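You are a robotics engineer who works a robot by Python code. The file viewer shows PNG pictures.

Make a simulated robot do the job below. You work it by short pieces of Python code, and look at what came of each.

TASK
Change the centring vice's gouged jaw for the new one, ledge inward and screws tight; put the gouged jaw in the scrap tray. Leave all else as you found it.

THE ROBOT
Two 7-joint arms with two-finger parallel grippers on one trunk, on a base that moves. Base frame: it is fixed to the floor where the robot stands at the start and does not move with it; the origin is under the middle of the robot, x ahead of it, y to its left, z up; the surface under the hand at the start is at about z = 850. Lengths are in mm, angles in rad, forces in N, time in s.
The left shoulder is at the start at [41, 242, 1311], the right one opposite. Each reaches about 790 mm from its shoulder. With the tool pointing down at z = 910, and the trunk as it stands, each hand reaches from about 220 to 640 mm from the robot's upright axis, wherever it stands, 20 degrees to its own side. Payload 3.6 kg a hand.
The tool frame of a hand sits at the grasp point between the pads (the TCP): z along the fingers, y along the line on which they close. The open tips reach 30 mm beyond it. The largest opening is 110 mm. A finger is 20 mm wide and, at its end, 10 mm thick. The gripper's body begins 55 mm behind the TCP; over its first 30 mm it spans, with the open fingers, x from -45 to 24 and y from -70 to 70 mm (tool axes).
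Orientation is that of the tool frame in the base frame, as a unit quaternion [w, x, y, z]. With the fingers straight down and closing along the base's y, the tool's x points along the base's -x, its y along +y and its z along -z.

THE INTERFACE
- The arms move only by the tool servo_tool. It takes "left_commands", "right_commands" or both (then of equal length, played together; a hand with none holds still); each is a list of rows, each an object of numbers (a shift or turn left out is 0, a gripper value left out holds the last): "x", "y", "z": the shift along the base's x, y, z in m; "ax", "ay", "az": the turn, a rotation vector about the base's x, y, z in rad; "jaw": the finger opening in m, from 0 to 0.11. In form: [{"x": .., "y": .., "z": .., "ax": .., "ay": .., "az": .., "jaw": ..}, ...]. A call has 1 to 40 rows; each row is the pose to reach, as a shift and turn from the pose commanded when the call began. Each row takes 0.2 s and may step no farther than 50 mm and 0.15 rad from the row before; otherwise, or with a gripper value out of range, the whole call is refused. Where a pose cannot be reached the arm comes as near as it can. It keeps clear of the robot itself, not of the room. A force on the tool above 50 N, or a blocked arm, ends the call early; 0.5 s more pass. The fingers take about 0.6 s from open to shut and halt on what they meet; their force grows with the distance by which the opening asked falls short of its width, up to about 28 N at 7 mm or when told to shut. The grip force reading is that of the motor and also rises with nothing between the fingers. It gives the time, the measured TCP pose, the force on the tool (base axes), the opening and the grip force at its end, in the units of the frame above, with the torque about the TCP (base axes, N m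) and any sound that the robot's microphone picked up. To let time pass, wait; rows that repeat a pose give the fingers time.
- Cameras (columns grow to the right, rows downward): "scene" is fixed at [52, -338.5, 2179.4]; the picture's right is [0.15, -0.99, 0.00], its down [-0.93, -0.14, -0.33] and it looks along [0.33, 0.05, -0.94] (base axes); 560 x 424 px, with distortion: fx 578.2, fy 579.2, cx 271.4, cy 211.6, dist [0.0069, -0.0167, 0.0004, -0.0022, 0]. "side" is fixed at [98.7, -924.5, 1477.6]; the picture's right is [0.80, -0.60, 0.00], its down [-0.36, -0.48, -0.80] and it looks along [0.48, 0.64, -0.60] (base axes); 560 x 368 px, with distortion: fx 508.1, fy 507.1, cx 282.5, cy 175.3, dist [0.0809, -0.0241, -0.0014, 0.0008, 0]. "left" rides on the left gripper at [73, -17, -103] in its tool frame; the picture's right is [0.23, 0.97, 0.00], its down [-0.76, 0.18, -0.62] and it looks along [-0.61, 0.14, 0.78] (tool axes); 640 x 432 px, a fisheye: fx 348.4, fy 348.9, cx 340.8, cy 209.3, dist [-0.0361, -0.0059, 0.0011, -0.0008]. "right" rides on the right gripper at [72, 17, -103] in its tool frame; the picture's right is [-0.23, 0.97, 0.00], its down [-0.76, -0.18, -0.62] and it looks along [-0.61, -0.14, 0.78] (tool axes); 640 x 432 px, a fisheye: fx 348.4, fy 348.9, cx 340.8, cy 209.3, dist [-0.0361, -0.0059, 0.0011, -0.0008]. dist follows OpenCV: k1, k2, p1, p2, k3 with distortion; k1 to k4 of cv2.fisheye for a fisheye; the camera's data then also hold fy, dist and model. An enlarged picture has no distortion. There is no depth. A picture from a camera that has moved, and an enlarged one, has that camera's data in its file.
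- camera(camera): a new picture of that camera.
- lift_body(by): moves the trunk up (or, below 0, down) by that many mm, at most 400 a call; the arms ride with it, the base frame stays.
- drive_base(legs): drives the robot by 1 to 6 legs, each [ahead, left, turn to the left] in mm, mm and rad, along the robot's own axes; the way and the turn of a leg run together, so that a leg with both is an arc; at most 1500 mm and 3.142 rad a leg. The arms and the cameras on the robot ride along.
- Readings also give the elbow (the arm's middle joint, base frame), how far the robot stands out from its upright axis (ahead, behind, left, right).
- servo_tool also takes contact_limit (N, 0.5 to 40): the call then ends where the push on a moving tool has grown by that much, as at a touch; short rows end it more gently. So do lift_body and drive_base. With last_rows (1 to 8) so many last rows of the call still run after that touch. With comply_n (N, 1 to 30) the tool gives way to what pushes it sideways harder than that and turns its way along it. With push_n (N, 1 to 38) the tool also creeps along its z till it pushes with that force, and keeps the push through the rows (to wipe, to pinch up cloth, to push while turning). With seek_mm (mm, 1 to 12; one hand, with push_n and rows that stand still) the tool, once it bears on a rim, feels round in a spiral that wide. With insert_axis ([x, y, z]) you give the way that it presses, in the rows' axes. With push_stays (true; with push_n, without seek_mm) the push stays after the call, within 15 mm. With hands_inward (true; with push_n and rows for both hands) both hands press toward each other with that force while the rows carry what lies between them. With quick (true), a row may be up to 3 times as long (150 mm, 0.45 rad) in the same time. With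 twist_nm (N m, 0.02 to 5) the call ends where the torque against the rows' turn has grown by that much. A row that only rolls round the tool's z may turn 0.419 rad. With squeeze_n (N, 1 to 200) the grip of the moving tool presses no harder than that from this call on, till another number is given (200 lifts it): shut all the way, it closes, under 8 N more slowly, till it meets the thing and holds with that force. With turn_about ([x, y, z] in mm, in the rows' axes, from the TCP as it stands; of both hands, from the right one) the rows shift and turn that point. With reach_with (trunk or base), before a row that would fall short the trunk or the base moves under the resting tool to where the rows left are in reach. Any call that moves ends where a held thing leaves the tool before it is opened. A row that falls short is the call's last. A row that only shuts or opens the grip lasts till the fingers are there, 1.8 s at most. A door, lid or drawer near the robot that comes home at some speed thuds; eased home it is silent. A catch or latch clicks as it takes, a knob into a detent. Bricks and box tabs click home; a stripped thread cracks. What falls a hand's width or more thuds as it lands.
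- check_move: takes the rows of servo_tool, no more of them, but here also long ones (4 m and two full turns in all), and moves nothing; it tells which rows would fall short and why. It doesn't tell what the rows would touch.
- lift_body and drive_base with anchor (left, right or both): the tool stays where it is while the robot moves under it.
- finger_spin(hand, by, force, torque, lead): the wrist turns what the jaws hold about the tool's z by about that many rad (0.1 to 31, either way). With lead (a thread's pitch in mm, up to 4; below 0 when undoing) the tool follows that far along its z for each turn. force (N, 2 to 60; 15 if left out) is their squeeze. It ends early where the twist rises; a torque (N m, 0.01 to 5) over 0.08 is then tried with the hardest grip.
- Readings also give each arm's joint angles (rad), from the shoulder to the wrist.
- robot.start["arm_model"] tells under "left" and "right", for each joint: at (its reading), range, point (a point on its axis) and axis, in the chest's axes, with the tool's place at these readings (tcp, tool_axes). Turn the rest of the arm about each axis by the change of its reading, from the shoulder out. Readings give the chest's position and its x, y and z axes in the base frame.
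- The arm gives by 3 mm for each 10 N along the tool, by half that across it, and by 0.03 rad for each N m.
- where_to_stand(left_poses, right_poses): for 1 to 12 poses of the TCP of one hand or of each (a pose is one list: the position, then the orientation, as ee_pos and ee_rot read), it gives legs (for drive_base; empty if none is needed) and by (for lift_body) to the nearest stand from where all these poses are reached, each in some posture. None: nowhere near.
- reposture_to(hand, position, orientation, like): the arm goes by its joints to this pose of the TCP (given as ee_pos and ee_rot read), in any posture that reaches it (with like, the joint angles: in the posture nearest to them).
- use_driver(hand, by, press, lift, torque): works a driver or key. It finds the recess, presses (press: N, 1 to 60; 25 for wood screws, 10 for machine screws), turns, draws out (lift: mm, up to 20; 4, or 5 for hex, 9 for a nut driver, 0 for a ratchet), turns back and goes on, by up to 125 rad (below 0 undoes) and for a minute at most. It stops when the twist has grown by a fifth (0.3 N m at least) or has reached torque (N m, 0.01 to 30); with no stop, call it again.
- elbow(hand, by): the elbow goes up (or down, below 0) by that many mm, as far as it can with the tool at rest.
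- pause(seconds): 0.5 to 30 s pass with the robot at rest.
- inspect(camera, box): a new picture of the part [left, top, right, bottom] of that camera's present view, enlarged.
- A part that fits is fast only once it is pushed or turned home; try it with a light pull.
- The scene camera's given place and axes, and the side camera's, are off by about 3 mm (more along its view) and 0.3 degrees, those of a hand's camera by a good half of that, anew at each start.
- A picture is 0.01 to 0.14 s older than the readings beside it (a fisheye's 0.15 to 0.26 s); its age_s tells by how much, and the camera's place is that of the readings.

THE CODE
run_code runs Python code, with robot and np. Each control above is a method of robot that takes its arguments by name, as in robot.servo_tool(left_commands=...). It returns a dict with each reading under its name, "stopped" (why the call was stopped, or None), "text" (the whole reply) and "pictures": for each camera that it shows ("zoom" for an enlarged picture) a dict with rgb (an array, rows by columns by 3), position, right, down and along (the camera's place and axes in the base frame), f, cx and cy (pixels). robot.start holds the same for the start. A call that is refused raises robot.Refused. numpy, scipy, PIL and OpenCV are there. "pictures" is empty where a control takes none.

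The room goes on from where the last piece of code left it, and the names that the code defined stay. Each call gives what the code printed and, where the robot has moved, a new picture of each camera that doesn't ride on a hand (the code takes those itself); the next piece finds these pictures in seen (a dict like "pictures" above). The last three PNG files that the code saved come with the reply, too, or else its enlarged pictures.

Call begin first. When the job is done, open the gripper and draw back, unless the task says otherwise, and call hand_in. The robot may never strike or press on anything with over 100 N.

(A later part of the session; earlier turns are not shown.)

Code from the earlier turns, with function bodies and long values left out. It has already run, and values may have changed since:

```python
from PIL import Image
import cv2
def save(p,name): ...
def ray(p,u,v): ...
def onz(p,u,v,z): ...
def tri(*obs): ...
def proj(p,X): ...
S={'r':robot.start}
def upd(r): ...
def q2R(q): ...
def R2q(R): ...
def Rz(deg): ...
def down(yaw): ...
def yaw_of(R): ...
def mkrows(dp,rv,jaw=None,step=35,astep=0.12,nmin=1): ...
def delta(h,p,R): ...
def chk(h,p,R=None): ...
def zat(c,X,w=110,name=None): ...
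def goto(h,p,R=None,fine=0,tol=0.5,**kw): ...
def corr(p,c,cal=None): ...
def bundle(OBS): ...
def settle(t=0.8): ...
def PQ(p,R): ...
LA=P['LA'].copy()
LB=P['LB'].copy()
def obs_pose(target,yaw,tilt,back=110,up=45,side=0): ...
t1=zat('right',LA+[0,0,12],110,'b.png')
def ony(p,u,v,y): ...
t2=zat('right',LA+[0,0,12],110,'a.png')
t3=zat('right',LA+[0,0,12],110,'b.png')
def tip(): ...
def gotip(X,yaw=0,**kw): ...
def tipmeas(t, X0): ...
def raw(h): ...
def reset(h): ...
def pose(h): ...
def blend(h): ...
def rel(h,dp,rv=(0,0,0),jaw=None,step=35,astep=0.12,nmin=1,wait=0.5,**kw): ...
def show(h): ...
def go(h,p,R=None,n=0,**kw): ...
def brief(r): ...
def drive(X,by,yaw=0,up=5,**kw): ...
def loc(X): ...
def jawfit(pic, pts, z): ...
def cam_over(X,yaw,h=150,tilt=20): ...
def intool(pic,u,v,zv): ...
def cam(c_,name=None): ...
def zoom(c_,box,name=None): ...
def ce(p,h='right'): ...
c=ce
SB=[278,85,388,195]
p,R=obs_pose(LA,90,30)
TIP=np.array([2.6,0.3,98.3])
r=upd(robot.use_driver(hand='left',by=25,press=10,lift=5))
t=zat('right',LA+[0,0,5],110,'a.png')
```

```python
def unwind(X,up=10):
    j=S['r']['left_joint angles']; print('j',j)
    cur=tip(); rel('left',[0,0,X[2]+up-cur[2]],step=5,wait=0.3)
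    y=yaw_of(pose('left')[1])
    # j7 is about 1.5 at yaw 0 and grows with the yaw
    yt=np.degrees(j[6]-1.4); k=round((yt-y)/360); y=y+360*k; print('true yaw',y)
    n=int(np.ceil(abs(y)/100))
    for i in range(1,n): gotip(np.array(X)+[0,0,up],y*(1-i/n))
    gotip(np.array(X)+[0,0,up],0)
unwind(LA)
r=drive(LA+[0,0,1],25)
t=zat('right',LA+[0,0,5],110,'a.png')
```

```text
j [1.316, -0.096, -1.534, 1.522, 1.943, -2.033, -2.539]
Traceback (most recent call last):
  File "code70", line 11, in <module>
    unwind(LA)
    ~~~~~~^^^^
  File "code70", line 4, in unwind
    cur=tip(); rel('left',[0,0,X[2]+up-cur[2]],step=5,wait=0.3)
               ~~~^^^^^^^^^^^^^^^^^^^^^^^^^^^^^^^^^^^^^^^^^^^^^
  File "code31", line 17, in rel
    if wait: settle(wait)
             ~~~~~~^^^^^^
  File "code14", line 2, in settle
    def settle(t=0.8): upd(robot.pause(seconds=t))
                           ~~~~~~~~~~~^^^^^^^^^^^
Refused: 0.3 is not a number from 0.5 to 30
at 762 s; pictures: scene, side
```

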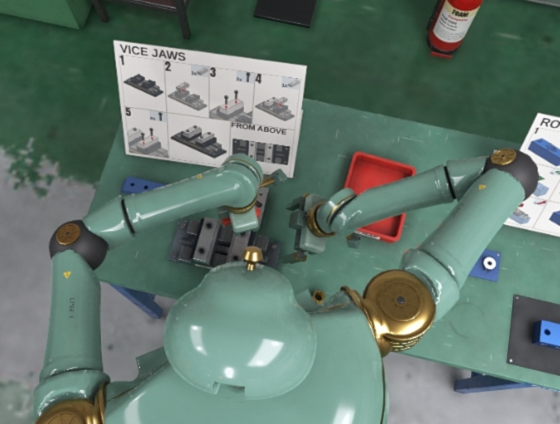

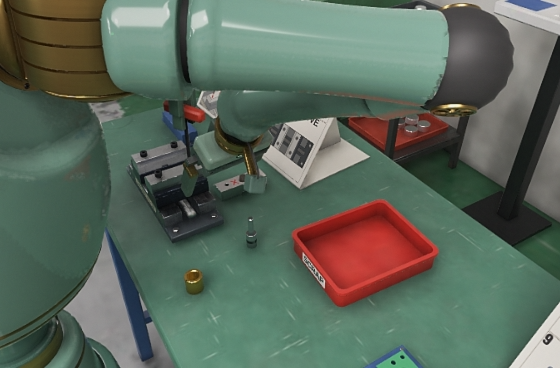

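```python
settle(0.5); reset('left'); print(tip())
def unwind(X,up=10):
    j=S['r']['left_joint angles']; print('j',j)
    cur=tip(); rel('left',[0,0,max(0,X[2]+up-cur[2])],step=5)
    y=yaw_of(pose('left')[1])
    yt=np.degrees(j[6]-1.4); k=round((yt-y)/360); y=y+360*k; print('true yaw',y)
    n=int(np.ceil(abs(y)/100))
    for i in range(1,n): gotip(np.array(X)+[0,0,up],y*(1-i/n))
    gotip(np.array(X)+[0,0,up],0)
unwind(LA)
r=drive(LA+[0,0,1],25)
t=zat('right',LA+[0,0,5],110,'a.png')
```

```text
[ 413.19 -217.73  954.27]
j [1.37, -0.096, -1.56, 1.529, 1.977, -1.997, -2.543]
true yaw -246.0822117793655
left t 766.3 est [ 412.12 -219.5  1052.01] raw [ 413.  -220.  1051.7] yaw -164.04 z [-1.4  0.5] F [-0.11, 0.39, -0.98] T [-0.02, 0.01, -0.04] gap 17.0 gf 28.3
tip [ 414.57 -219.02  953.71]
left t 769.5 est [ 414.45 -221.56 1052.34] raw [ 414.7 -221.8 1052.7] yaw -81.96 z [-0.9 -1. ] F [0.13, 0.3, -0.44] T [0.02, 0.0, 0.02] gap 17.0 gf 27.4
tip [ 414.3  -219.04  954.04]
left t 772.7 est [ 416.44 -219.38 1052.31] raw [ 415.6 -219.9 1052.6] yaw 0.08 z [ 0.  -0.7] F [0.02, 0.06, -0.44] T [-0.02, 0.01, 0.0] gap 17.0 gf 27.5
tip [ 413.84 -219.15  954.01]
left t 774.4 est [ 417.05 -219.14 1048.25] raw [ 417.8 -219.2 1048.6] yaw 0.00 z [ 0.4 -0.4] F [-0.04, 0.37, -0.69] T [0.03, -0.01, 0.0] gap 17.0 gf 28.0
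tip [ 414.49 -218.88  949.95]
  > turned: 1.85
  > stopped: the grip bears no more twist
left t 817.4 est [ 411.8 -218.  1035. ] raw [ 411.8 -218.  1035. ] yaw 146.75 z [-21.9  10.7] F [-0.7, 0.0, 1.1] T [0.02, 0.01, 0.01] gap 17.1 gf 28.0
dt 43.0 tip [ 411.66 -218.62  936.67] stopped the grip bears no more twist
at 817 s; pictures: scene, side, a.png
```

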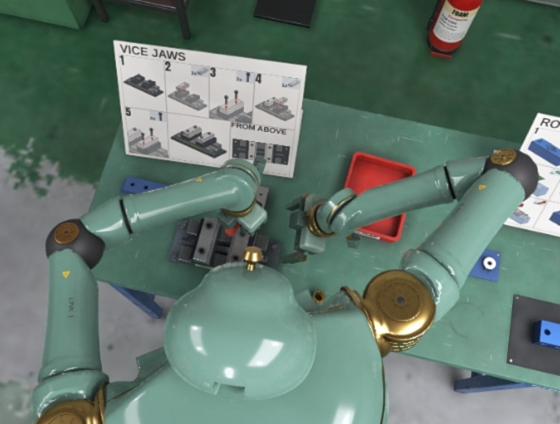

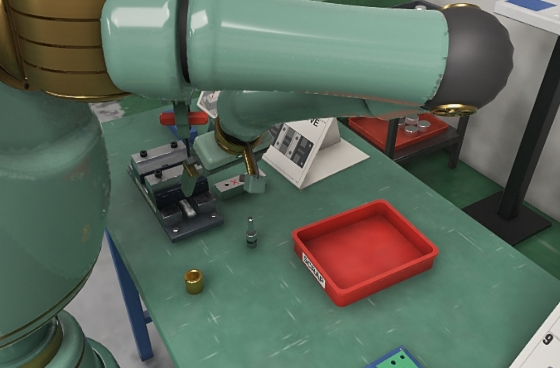

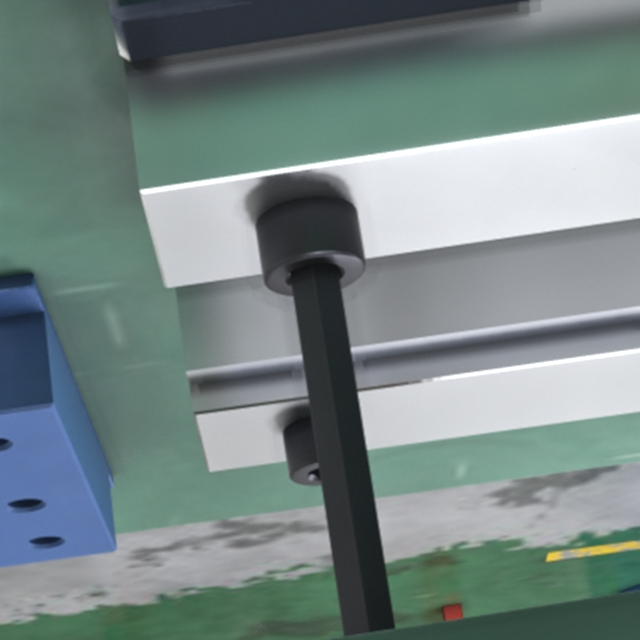

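```python
kg=zoom('left',[250,50,470,270],'a.png')
print(S['r']['left_joint angles'])
def twist(a):
    p,R=pose('left'); tp=R.apply(TIP)
    rv=np.array([0,0,-a])
    r=upd(robot.servo_tool(left_commands=mkrows([0,0,0],rv,nmin=2),turn_about=[float(v) for v in tp])); settle(0.5); reset('left')
    r=S['r']; print('yaw %.1f'%yaw_of(raw('left')[1]),'T',r['left_torque'],'F',r['left_mean force'],'gap',r['left_finger_gap'],'gf',r['left_gripper_force'],r['stopped'])
    return r['left_torque'][2]
tot=0
for i in range(10):
    Tz=twist(0.04); tot+=0.04
    if abs(Tz)>1.0 or S['r']['left_finger_gap']>18.5: break
kg=zoom('left',[250,50,470,270],'b.png')
```

```text
[1.391, -0.084, -1.63, 1.531, 1.946, -1.871, -2.026]
yaw 144.9 T [0.03, -0.04, 0.36] F [-1.79, -0.33, 0.64] gap 17.1 gf 28.6 None
yaw 143.0 T [-0.01, -0.05, 0.5] F [-1.94, -0.3, 0.92] gap 17.1 gf 27.9 None
yaw 140.7 T [0.06, -0.07, 0.56] F [-1.75, 0.59, 1.36] gap 17.3 gf 28.3 None
yaw 138.6 T [-0.08, 0.08, 0.5] F [-1.59, 0.06, -1.8] gap 17.3 gf 28.3 None
yaw 136.1 T [-0.09, -0.04, 0.55] F [-1.96, 0.73, 0.96] gap 17.3 gf 28.3 None
yaw 133.7 T [-0.03, 0.07, 0.43] F [-1.24, -2.32, 0.93] gap 17.3 gf 28.0 None
yaw 131.6 T [0.0, -0.15, 0.47] F [0.2, -0.43, 1.34] gap 17.3 gf 28.1 None
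yaw 129.4 T [0.09, 0.09, 0.59] F [-1.76, -0.34, 1.19] gap 17.7 gf 27.4 None
yaw 127.1 T [0.07, -0.07, 0.55] F [-1.67, -0.18, 1.18] gap 17.7 gf 28.4 None
yaw 124.8 T [-0.08, 0.03, 0.64] F [0.97, 0.58, 1.33] gap 17.8 gf 28.3 None
at 829 s; pictures: scene, side, a.png, b.png
```

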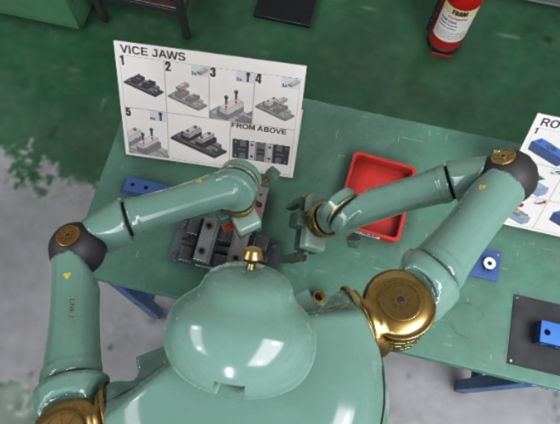

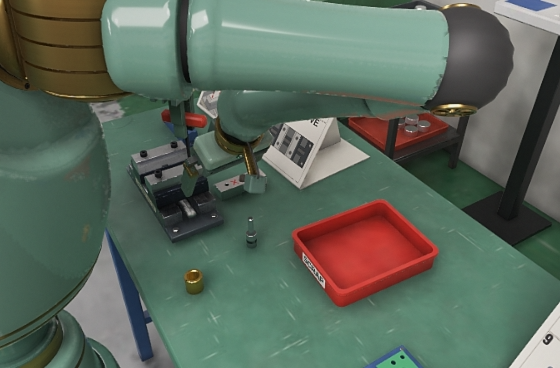

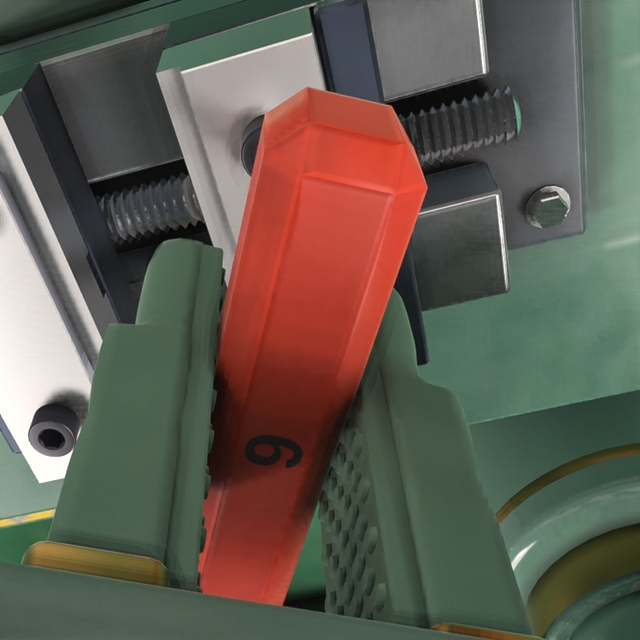

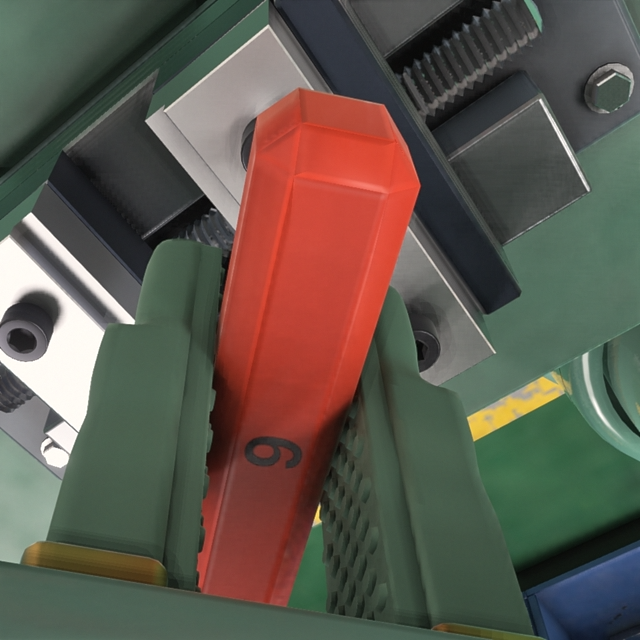

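```python
for i in range(10):
    Tz=twist(0.04); tot+=0.04
    if abs(Tz)>1.0 or S['r']['left_finger_gap']>19.5: break
print(S['r']['left_joint angles'])
kg=zoom('left',[250,50,470,270],'a.png'); t=zat('right',LA+[0,0,5],110,'b.png')
```

```text
yaw 122.8 T [0.05, -0.06, 0.64] F [-1.14, 0.29, 1.89] gap 17.9 gf 28.2 None
yaw 120.3 T [-0.08, 0.08, 0.58] F [1.6, 0.58, 1.69] gap 18.1 gf 28.0 None
yaw 118.1 T [0.04, 0.02, 0.62] F [-1.45, 0.29, 1.92] gap 18.2 gf 27.9 None
yaw 115.6 T [-0.07, 0.0, 0.63] F [1.28, 0.41, 1.5] gap 18.5 gf 27.7 None
yaw 113.5 T [0.15, 0.27, 0.6] F [-1.19, 0.2, 1.2] gap 18.8 gf 27.6 None
yaw 111.0 T [-0.07, 0.05, 0.65] F [1.02, 0.48, 1.8] gap 19.0 gf 27.8 None
yaw 109.0 T [0.05, -0.06, 0.7] F [-1.27, 0.38, 1.27] gap 19.2 gf 27.9 None
yaw 106.7 T [0.12, 0.06, 0.69] F [-1.99, -0.02, 0.94] gap 19.6 gf 27.4 None
[1.325, -0.084, -1.564, 1.534, 1.915, -1.974, -2.688]
at 838 s; pictures: scene, side, a.png, b.png
```

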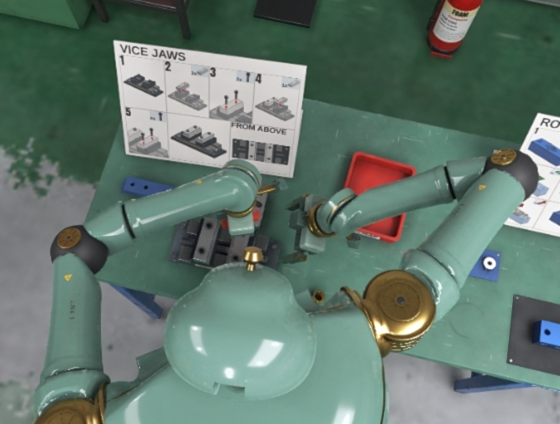

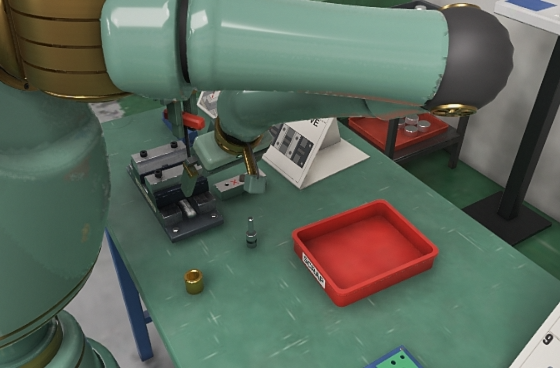

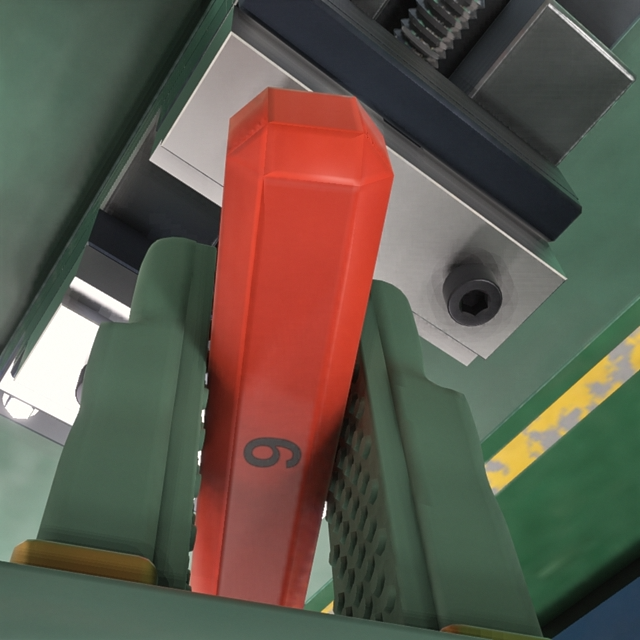

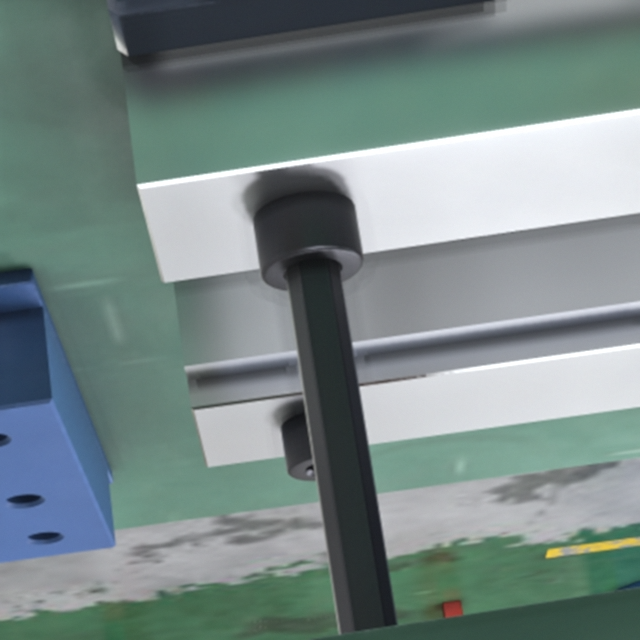

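```python
for i in range(8):
    Tz=twist(-0.03)
    if Tz<0.08: break
r=rel('left',[0,0,16],step=2,contact_limit=10); show('left')
kg=zoom('left',[250,50,470,270],'a.png')
```

```text
yaw 108.1 T [0.04, 0.04, 0.45] F [-1.95, -0.12, 0.88] gap 18.7 gf 27.9 None
yaw 109.5 T [-0.02, -0.02, 0.39] F [-1.69, -0.17, 1.06] gap 18.6 gf 27.9 None
yaw 111.4 T [-0.1, -0.1, 0.54] F [0.11, 0.46, 1.12] gap 17.7 gf 27.7 None
yaw 112.6 T [0.04, 0.04, 0.26] F [-0.7, 0.03, 1.69] gap 17.5 gf 28.2 None
yaw 114.1 T [0.01, -0.11, 0.08] F [0.96, -0.02, -1.74] gap 17.5 gf 28.0 None
yaw 115.8 T [0.01, -0.08, 0.03] F [1.41, 0.28, 1.22] gap 17.5 gf 28.1 None
left t 847.0 est [ 412.95 -218.55 1052.35] raw [ 413. -219. 1052.] yaw 115.83 z [-6.2 24. ] F [-0.16, 0.2, -0.33] T [0.02, -0.02, -0.02] gap 17.4 gf 27.6
at 847 s; pictures: scene, side, a.png
```

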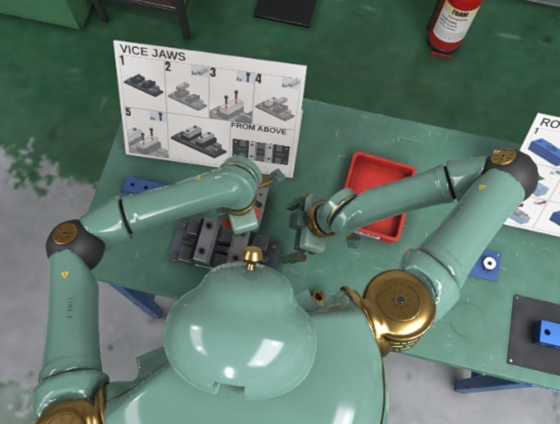

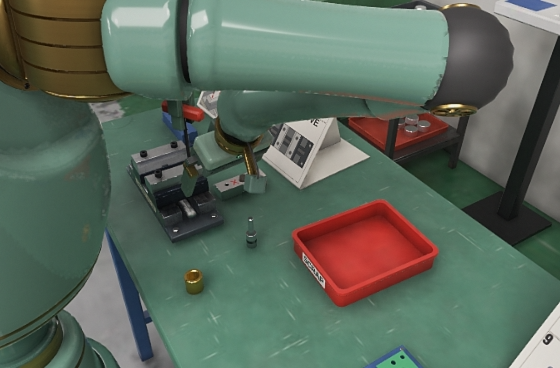

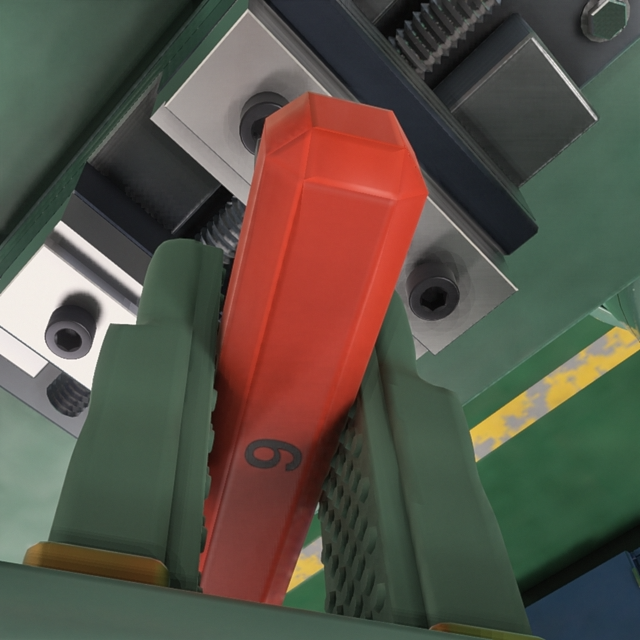

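```python
rel('left',[0,0,5])
gotip(LA+[0,0,16],-180); m1=zat('right',LA+[0,0,8],110,'a.png'); M1=pose('left')
gotip(LA+[0,0,16],-90); m2=zat('right',LA+[0,0,8],110,'b.png'); M2=pose('left')
gotip(LA+[0,0,16],0); m3=zat('right',LA+[0,0,8],110,'c.png'); M3=pose('left')
for m,M_ in((m1,M1),(m2,M2),(m3,M3)): print(proj(c(m),M_[0]+M_[1].apply(TIP)),proj(c(m),LA))
```

```text
left t 851.1 est [ 411.94 -218.71 1057.78] raw [ 412.5 -219.1 1057. ] yaw -180.00 z [ 0. -2.] F [0.22, 0.06, -0.52] T [-0.01, -0.01, 0.01] gap 17.4 gf 27.9
tip [ 414.54 -219.21  959.48]
left t 854.8 est [ 414.44 -221.11 1057.81] raw [ 415.4 -220.5 1057.1] yaw -90.05 z [0.5 0.5] F [0.1, -0.08, -0.7] T [0.02, -0.02, -0.03] gap 17.4 gf 27.6
tip [ 414.79 -218.47  959.51]
left t 858.4 est [ 416.81 -218.98 1058.78] raw [ 416.7 -218.7 1060. ] yaw -0.04 z [-1.3  1.3] F [-0.06, 0.11, -0.48] T [-0.01, -0.02, 0.01] gap 17.4 gf 28.3
tip [ 414.08 -218.55  960.48]
[323.87 365.34] [307.83 250.2 ]
[322.36 368.2 ] [307.65 250.38]
[322.22 376.34] [300.52 252.3 ]
at 858 s; pictures: scene, side, a.png, b.png, c.png
```

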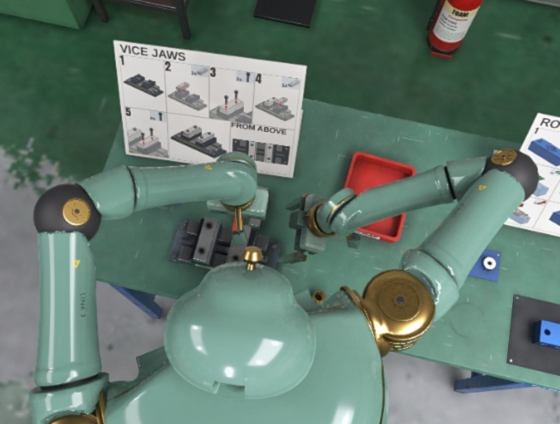

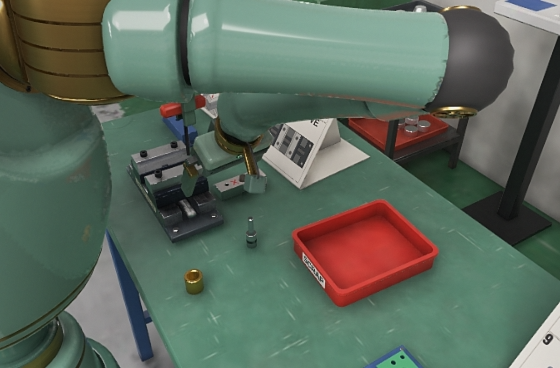

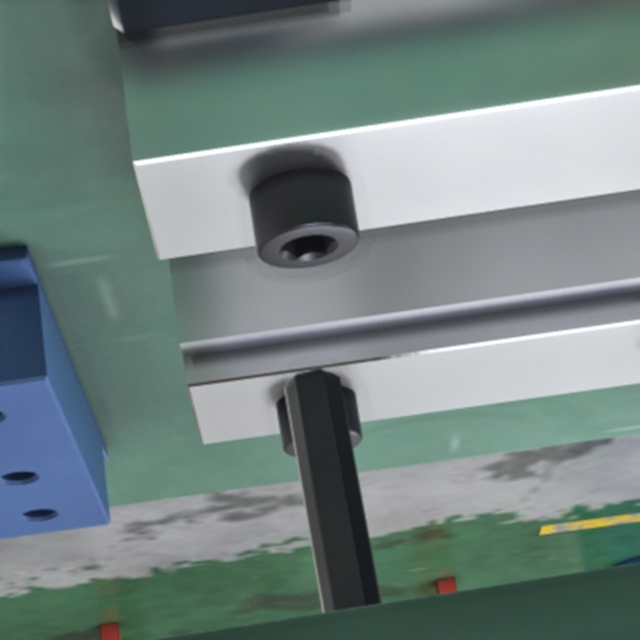

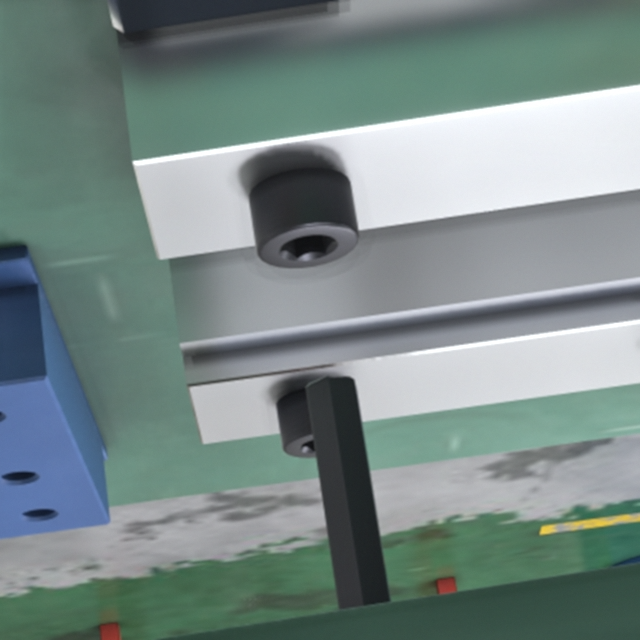

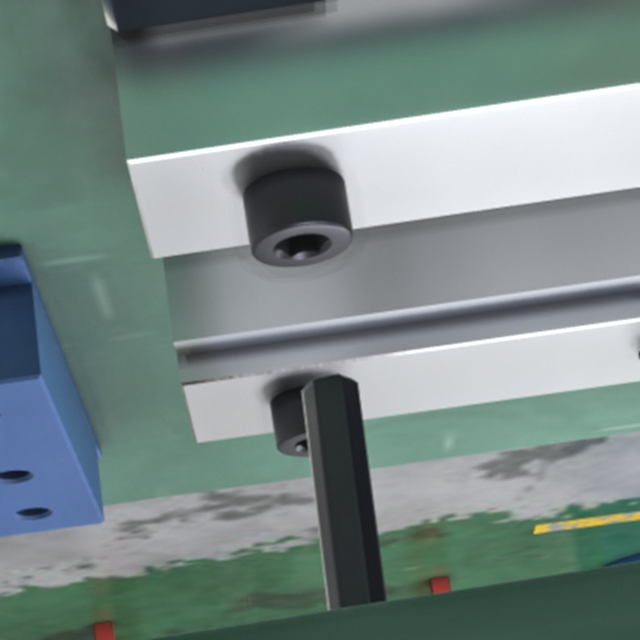

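```python
TIP=np.array([3.85,-0.8,96.8])
gotip(LB+[0,0,18],0)
gotip(LB+[-0.3,0,9],0,n=1,step=10)
t=zat('right',LB+[0,0,5],110,'a.png'); print(proj(c(t),tip()),proj(c(t),LB+[0,0,3]))
```

```text
left t 859.8 est [ 358.25 -212.6  1059.16] raw [ 357.6 -212.2 1060.1] yaw -0.03 z [-1.  1.] F [0.02, -0.14, -0.93] T [0.02, 0.01, -0.01] gap 17.4 gf 27.8
tip [ 354.3  -213.3   962.36]
left t 862.0 est [ 357.96 -212.59 1049.92] raw [ 356.9 -211.9 1050.3] yaw 0.04 z [ 0. -0.] F [-0.18, -0.06, -0.61] T [-0.01, -0.01, 0.0] gap 17.4 gf 28.3
tip [ 354.11 -213.39  953.12]
[300.52 347.76] [286.28 308.55]
at 862 s; pictures: scene, side, a.png
```

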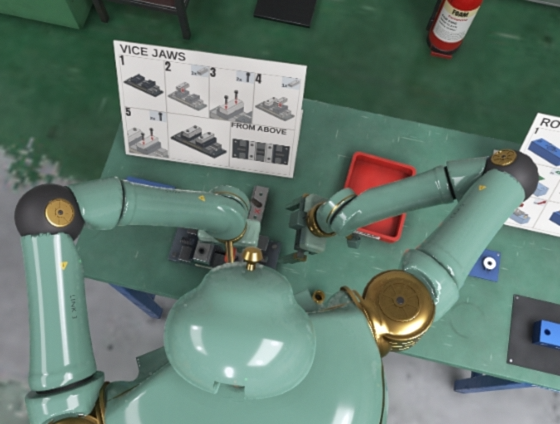

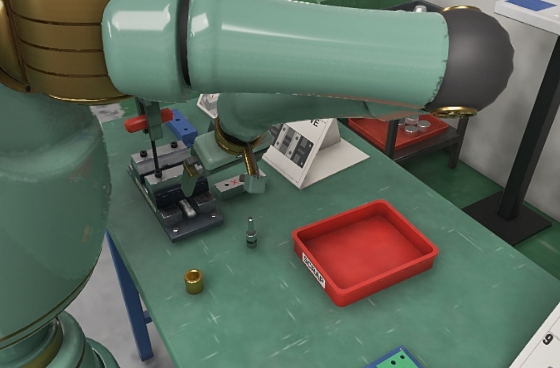

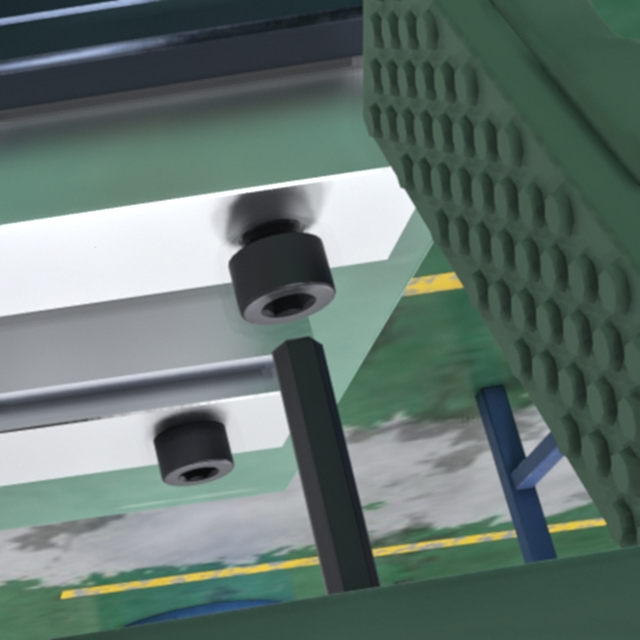

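```python
r=upd(robot.use_driver(hand='left',by=25,press=10,lift=5)); reset('left'); brief(r); show('left'); print(tip(),r['left_joint angles'])
t=zat('right',LB+[0,0,5],110,'a.png'); kg=zoom('left',[250,50,470,270],'b.png')
```

```text
> turned: 11.589
left t 917.3 est [ 353.2 -213.4 1043.5] raw [ 353.2 -213.4 1043.5] yaw 116.09 z [-12.8  36.2] F [-0.1, -1.2, -1.0] T [0.01, 0.0, 0.0] gap 17.4 gf 28.0
[ 354.38 -212.99  946.63] [1.443, 0.002, -1.679, 1.82, 1.97, -1.887, -2.346]
at 917 s; pictures: scene, side, a.png, b.png
```

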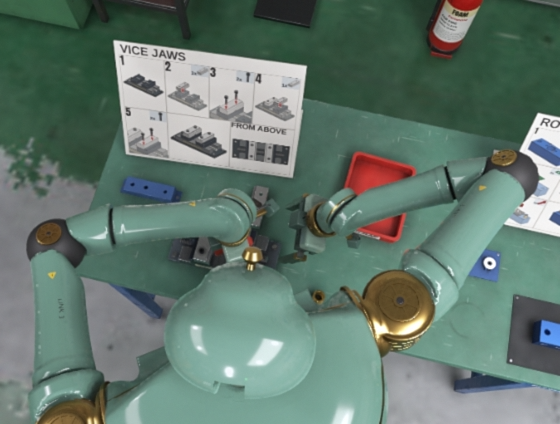

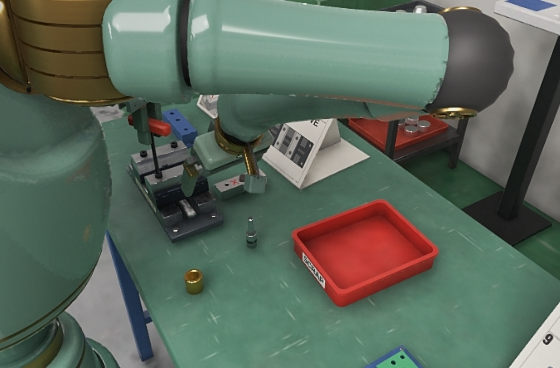

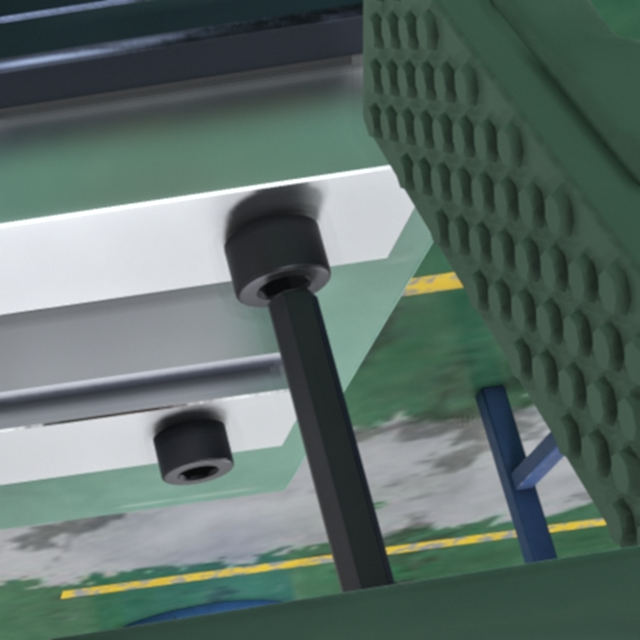

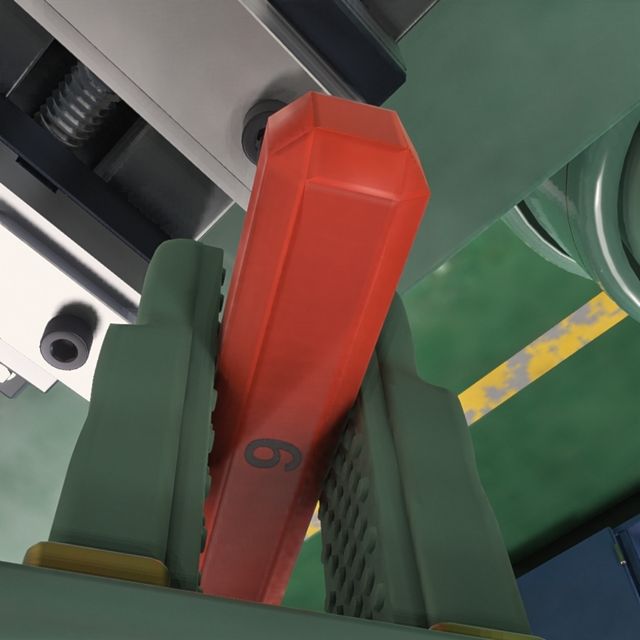

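```python
unwind(LB)
r=drive(LB+[-0.3,0,0.5],25); print(r['left_joint angles'])
t=zat('right',LB+[0,0,5],110,'a.png'); kg=zoom('left',[250,50,470,270],'b.png')
```

```text
j [1.443, 0.002, -1.679, 1.82, 1.97, -1.887, -2.346]
true yaw -243.9086328886903
left t 922.0 est [ 351.59 -215.36 1050.96] raw [ 352.4 -215.2 1051.2] yaw -162.50 z [-0.6 -0.8] F [-0.38, 0.4, -0.37] T [-0.01, 0.03, 0.0] gap 17.4 gf 27.7
tip [ 354.96 -213.51  954.16]
left t 925.3 est [ 356.09 -217.11 1050.69] raw [ 356.3 -216.9 1050.4] yaw -81.23 z [ 0. -0.] F [-0.24, 0.03, -0.56] T [0.02, 0.01, 0.02] gap 17.4 gf 28.3
tip [ 354.71 -213.43  953.89]
left t 928.6 est [ 358.11 -212.18 1051.09] raw [ 357.4 -211.1 1051.6] yaw -0.08 z [-1.3 -0.7] F [-0.05, -0.19, -0.77] T [-0.02, -0.02, 0.01] gap 17.4 gf 27.9
tip [ 354.13 -213.04  954.3 ]
left t 930.5 est [ 358.01 -212.68 1046.33] raw [ 357.4 -212.5 1046.3] yaw 0.07 z [-1.2  0.4] F [-0.06, 0.06, -0.34] T [0.02, -0.01, 0.02] gap 17.4 gf 27.8
tip [ 354.05 -213.45  949.54]
  > turned: 1.728
  > stopped: the twist has grown
left t 965.6 est [ 354.  -213.1 1036.6] raw [ 354.  -213.1 1036.6] yaw -111.76 z [-14.1 -36.1] F [-0.6, 0.3, 2.0] T [0.0, 0.05, -0.02] gap 17.4 gf 28.1
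dt 35.10000000000002 tip [ 353.31 -212.73  939.72] stopped the twist has grown
[1.723, -0.031, -1.937, 1.831, 1.983, -1.367, -0.255]
at 966 s; pictures: scene, side, a.png, b.png
```

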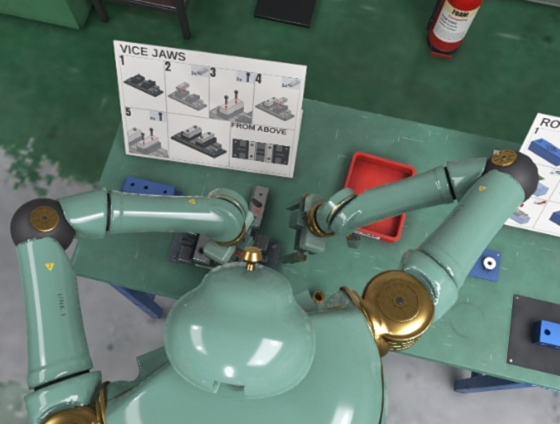

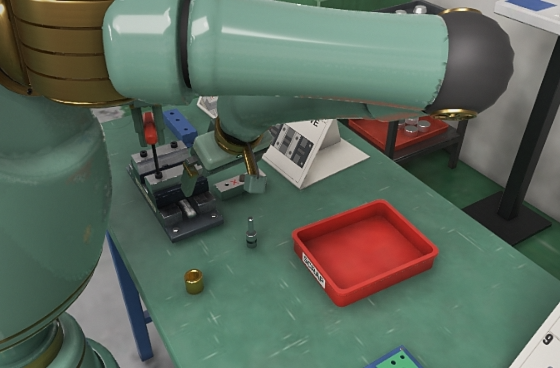

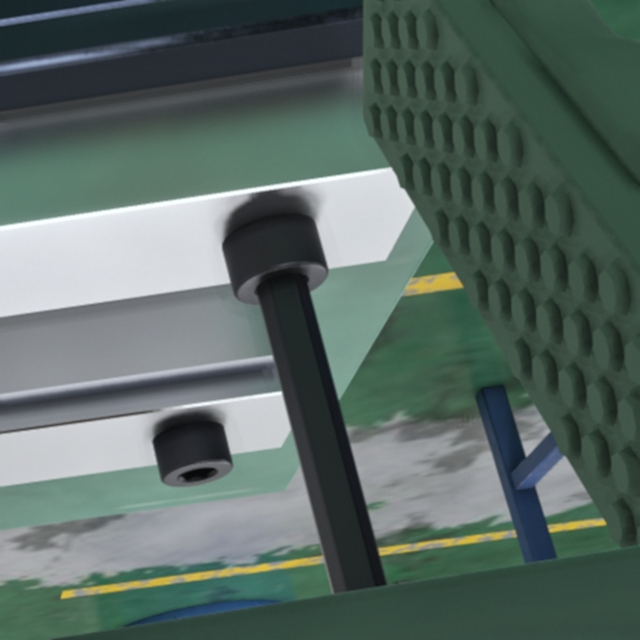

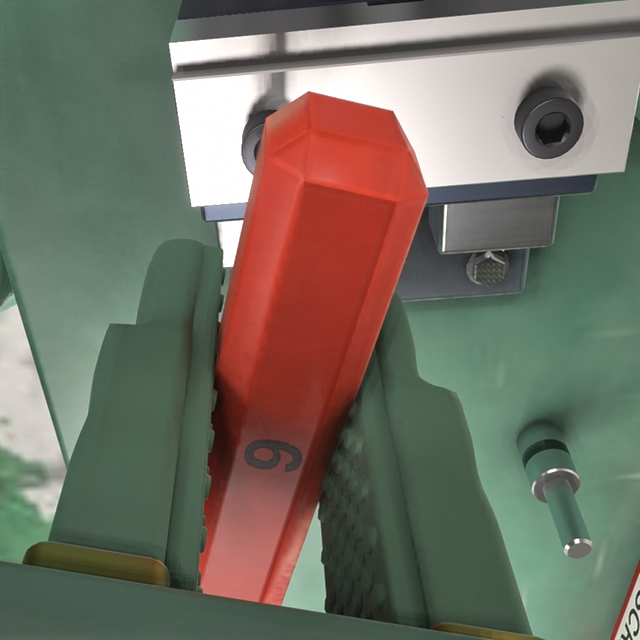

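```python
for i in range(40):
    Tz=twist(0.04)
    if abs(Tz)>0.9 or S['r']['left_finger_gap']>19.6 or S['r']['stopped']: break
print(i,S['r']['left_joint angles'])
kg=zoom('left',[250,50,470,270],'a.png'); t=zat('right',LB+[0,0,5],110,'b.png')
```

```text
yaw -113.7 T [0.05, 0.06, 0.02] F [0.09, 0.0, 0.75] gap 17.4 gf 27.8 None
yaw -115.8 T [0.06, 0.0, 0.26] F [-1.74, -0.29, 0.8] gap 17.4 gf 27.7 None
yaw -118.0 T [0.01, 0.0, 0.29] F [-2.21, 0.09, 0.71] gap 17.4 gf 28.2 None
yaw -120.2 T [-0.02, -0.04, 0.27] F [-2.32, -0.04, 0.73] gap 17.4 gf 28.2 None
yaw -122.5 T [-0.03, 0.06, 0.32] F [-2.21, 0.07, 1.05] gap 17.4 gf 28.6 None
yaw -124.8 T [-0.02, 0.0, 0.26] F [-2.45, -0.27, 1.04] gap 17.4 gf 27.8 None
yaw -126.9 T [-0.05, -0.05, 0.34] F [-2.08, 0.21, 1.17] gap 17.4 gf 27.9 None
yaw -129.3 T [0.04, 0.0, 0.28] F [-1.91, 0.01, 1.24] gap 17.5 gf 27.5 None
yaw -131.7 T [-0.01, 0.02, 0.23] F [-2.18, -0.4, 1.08] gap 17.5 gf 27.7 None
yaw -133.7 T [0.11, 0.06, 0.34] F [-1.87, -0.54, 0.47] gap 17.5 gf 28.0 None
yaw -135.9 T [0.04, 0.02, 0.28] F [-2.39, -0.01, 0.88] gap 17.5 gf 28.2 None
yaw -138.4 T [-0.08, 0.05, 0.48] F [-1.93, 0.61, 1.02] gap 17.5 gf 27.7 None
yaw -140.7 T [0.0, 0.01, 0.39] F [-2.09, 0.14, 0.71] gap 17.5 gf 28.0 None
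yaw -142.8 T [0.02, 0.01, 0.45] F [-2.17, -0.46, -2.04] gap 17.5 gf 28.2 None
yaw -145.2 T [-0.09, 0.06, 0.33] F [-1.86, 0.11, 1.36] gap 17.5 gf 27.8 None
yaw -147.4 T [0.05, -0.05, 0.46] F [-3.76, -0.82, 1.24] gap 17.5 gf 28.2 None
yaw -150.0 T [0.05, -0.03, 0.38] F [-2.25, 0.97, -1.34] gap 17.5 gf 28.1 None
yaw -152.1 T [0.07, -0.01, 0.57] F [-2.66, 0.74, -2.09] gap 17.5 gf 28.0 None
yaw -154.1 T [0.0, 0.07, 0.41] F [-2.92, 2.12, -2.0] gap 17.5 gf 28.4 None
yaw -156.3 T [-0.02, -0.01, 0.56] F [-2.88, 2.44, 0.68] gap 17.5 gf 27.9 None
yaw -158.8 T [-0.03, -0.03, 0.51] F [-2.51, 0.74, 0.34] gap 17.5 gf 28.3 None
yaw -161.2 T [0.03, 0.0, 0.52] F [-1.88, 0.14, 0.59] gap 17.5 gf 28.6 None
yaw -163.4 T [0.02, -0.04, 0.52] F [-1.69, 0.07, 1.17] gap 17.5 gf 28.1 None
yaw -165.4 T [-0.04, -0.01, 0.54] F [-1.76, -0.46, 1.37] gap 17.3 gf 28.3 None
yaw -167.9 T [0.01, -0.05, 0.53] F [0.4, 2.58, 0.67] gap 17.3 gf 27.5 None
yaw -170.2 T [-0.03, -0.01, 0.68] F [-1.83, 3.41, 1.83] gap 17.3 gf 27.5 None
yaw -172.2 T [0.1, -0.13, 0.67] F [-2.29, 3.39, -1.4] gap 17.3 gf 27.9 None
yaw -174.6 T [-0.05, 0.0, 0.62] F [-2.33, 2.81, -0.88] gap 17.3 gf 27.7 None
yaw -176.9 T [-0.03, 0.03, 0.65] F [-2.58, 3.44, 1.91] gap 17.3 gf 27.6 None
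yaw -179.1 T [0.0, 0.03, 0.7] F [-2.33, 3.82, 1.48] gap 17.3 gf 27.5 None
yaw 178.5 T [-0.03, 0.05, 0.65] F [-2.34, 3.65, 1.44] gap 17.7 gf 28.4 None
yaw 176.1 T [0.02, -0.03, 0.65] F [-2.21, 2.8, -1.3] gap 17.9 gf 28.5 None
yaw 174.0 T [-0.05, 0.07, 0.67] F [-2.49, 3.12, 1.63] gap 18.0 gf 27.8 None
yaw 171.9 T [0.04, -0.11, 0.74] F [-1.95, 2.82, 1.44] gap 18.6 gf 27.5 None
yaw 169.7 T [0.0, 0.02, 0.69] F [0.16, 3.59, 1.72] gap 18.8 gf 27.7 None
yaw 167.4 T [0.06, -0.07, 0.76] F [-1.94, 2.58, -1.15] gap 19.0 gf 28.5 None
yaw 165.1 T [-0.05, 0.16, 0.66] F [-2.51, 3.29, 0.93] gap 19.4 gf 27.9 None
yaw 162.6 T [-0.04, 0.13, 0.68] F [-2.24, 3.53, 1.38] gap 19.8 gf 28.6 None
37 [1.555, -0.014, -1.791, 1.796, 1.993, -1.674, -1.644]
at 1009 s; pictures: scene, side, a.png, b.png
```

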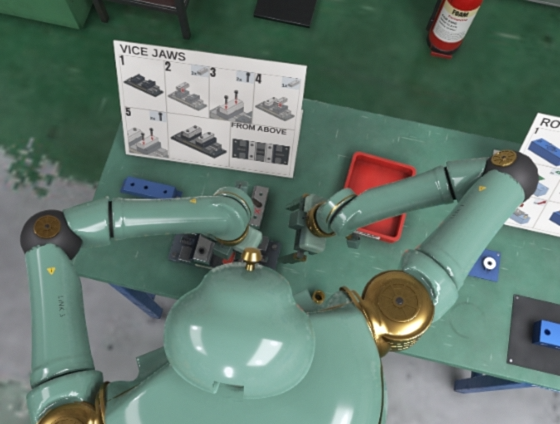

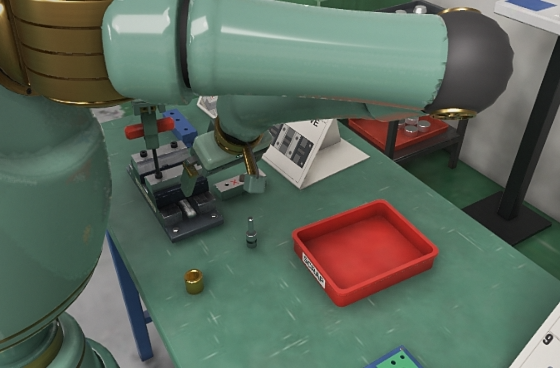

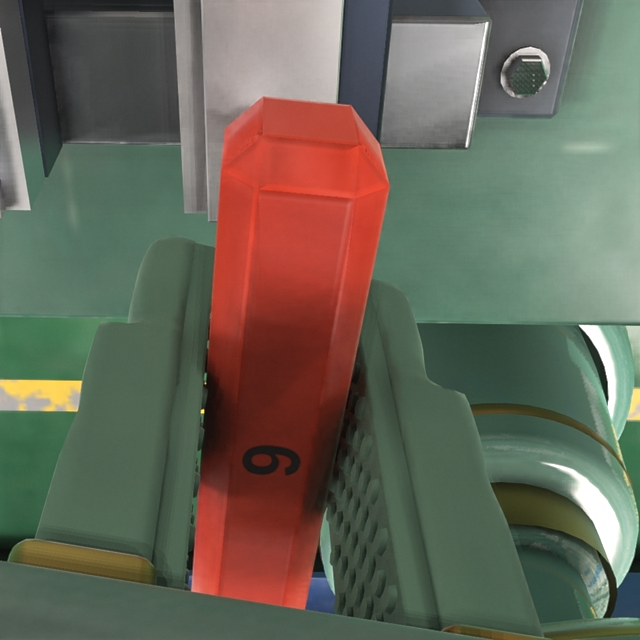

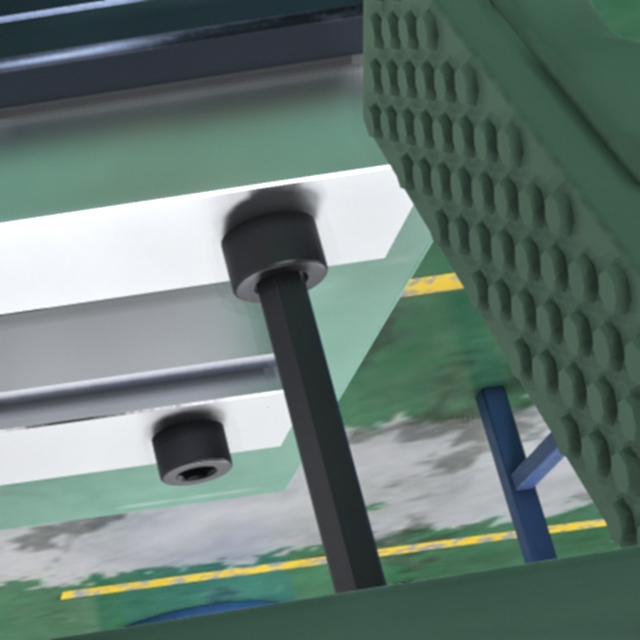

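```python
for i in range(8):
    Tz=twist(-0.03)
    if Tz<0.08: break
r=rel('left',[0,0,18],step=2,contact_limit=10); show('left')
kg=zoom('left',[250,50,470,270],'a.png')
gotip(LB+[0,0,40],-180); gotip(LB+[20,60,70],-90)
now=zoom('side',[125,135,218,196],'b.png')
import os,glob
print(sorted(f for f in os.listdir('.') if 'zoom' in f)[:14])
```

```text
yaw 163.7 T [0.03, 0.01, 0.43] F [-0.02, 3.21, 1.42] gap 19.5 gf 28.5 None
yaw 165.6 T [0.03, -0.07, 0.4] F [1.34, 2.81, 1.35] gap 18.3 gf 27.9 None
yaw 167.3 T [0.03, -0.04, 0.37] F [1.31, 2.86, 1.65] gap 17.9 gf 28.1 None
yaw 168.6 T [0.04, 0.0, 0.36] F [1.25, 2.66, 1.45] gap 17.6 gf 28.0 None
yaw 170.1 T [0.08, -0.09, 0.12] F [2.28, 1.6, 1.7] gap 17.4 gf 27.6 None
yaw 171.5 T [0.15, -0.09, 0.01] F [1.12, 1.77, 1.43] gap 17.3 gf 27.9 None
left t 1017.9 est [ 353.05 -213.85 1053.75] raw [ 352.1 -213.3 1053.9] yaw 171.51 z [-37.4   8.8] F [-0.36, 0.03, -0.37] T [-0.06, 0.0, -0.02] gap 17.3 gf 27.8
left t 1019.3 est [ 351.24 -214.55 1080.83] raw [ 352.2 -215.  1080.8] yaw 179.96 z [-2.  0.] F [0.0, 0.03, -0.55] T [0.0, 0.01, 0.0] gap 17.3 gf 28.4
tip [ 354.9  -213.75  984.02]
left t 1023.0 est [ 375.48 -157.58 1110.96] raw [ 375.6 -158.  1111.2] yaw -89.95 z [-0.   0.9] F [0.03, -0.4, -0.45] T [-0.03, 0.02, -0.02] gap 17.3 gf 28.1
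tip [ 374.67 -153.64 1014.16]
[]
at 1023 s; pictures: scene, side, a.png, b.png
```

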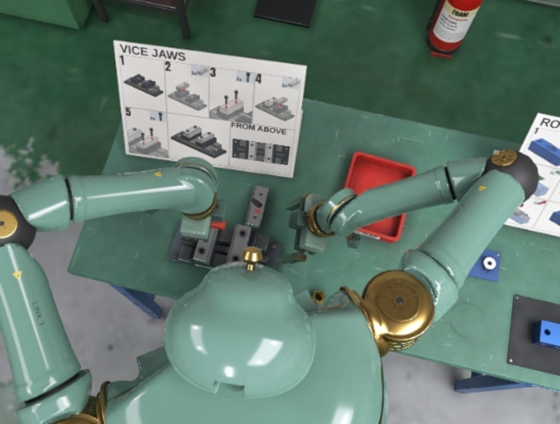

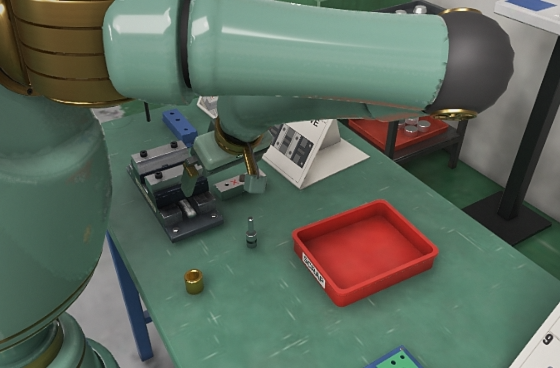

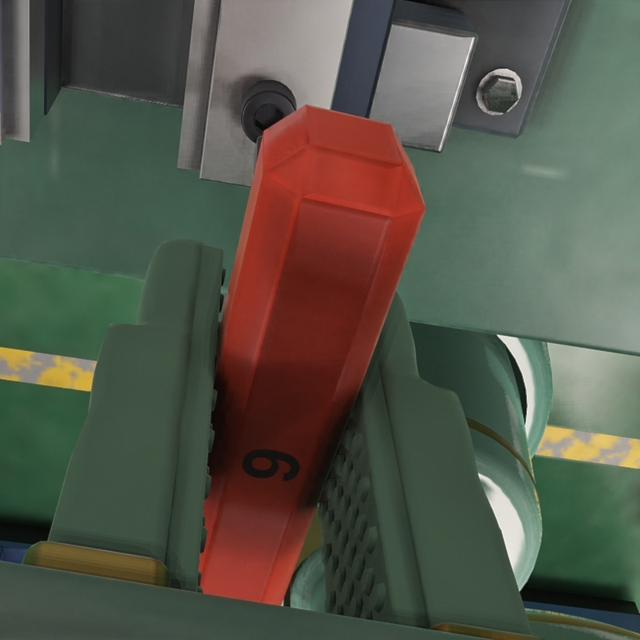

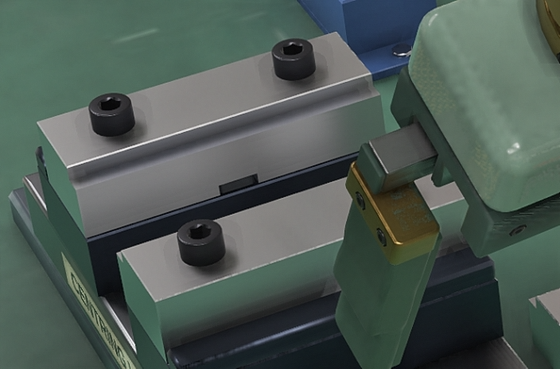

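```python
def crop(p,X):
    u,v=proj(c(p),X); im=np.asarray(p['rgb']).astype(np.uint8)
    M_=np.float32([[4,0,-4*(u-75)],[0,4,-4*(v-105)]])
    return cv2.warpAffine(im,M_,(600,600),flags=cv2.INTER_CUBIC),np.linalg.norm(X-c(p)['position']),p['f']
a,da,fa=crop(t2,LA); b,db,fb=crop(m2,LA); print(da,fa,db,fb)
def prof(p):
    q=c(p); im=np.asarray(p['rgb']).astype(np.float32).mean(2)
    d=q['position']-LA; d[2]=0; d/=np.linalg.norm(d)
    zs=np.arange(-14,9,0.05)
    uv=np.array([proj(q,LA+6.5*d+[0,0,z]) for z in zs])
    val=cv2.remap(im,uv[:,0].astype(np.float32)[None],uv[:,1].astype(np.float32)[None],cv2.INTER_CUBIC)[0]
    g=np.gradient(cv2.GaussianBlur(val[None],(0,0),2)[0])
    m=(zs>-10.5)&(zs<-6); base=zs[m][np.argmin(g[m])]
    m=(zs>-2)&(zs<1.5); rim=zs[m][np.argmax(g[m])]
    m=(zs>3)&(zs<7); far=zs[m][np.argmax(g[m])]
    return round(base,2),round(rim,2),round(far,2),'far-base',round(far-base,2)
for p_ in(t1,t2,t3,m1,m2,m3): print(prof(p_))
Image.fromarray(np.hstack([a,b])).save('a.png')
```

```text
249.45662439905536 1986.8 247.87151443375504 1978.6
(np.float64(-8.4), np.float64(-0.85), np.float64(3.05), 'far-base', np.float64(11.45))
(np.float64(-8.5), np.float64(-0.95), np.float64(3.0), 'far-base', np.float64(11.5))
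(np.float64(-8.55), np.float64(-0.95), np.float64(3.0), 'far-base', np.float64(11.55))
(np.float64(-8.25), np.float64(-0.7), np.float64(3.2), 'far-base', np.float64(11.45))
(np.float64(-8.25), np.float64(-0.75), np.float64(3.15), 'far-base', np.float64(11.4))
(np.float64(-8.7), np.float64(-0.6), np.float64(3.0), 'far-base', np.float64(11.7))
at 1023 s; pictures: a.png
```

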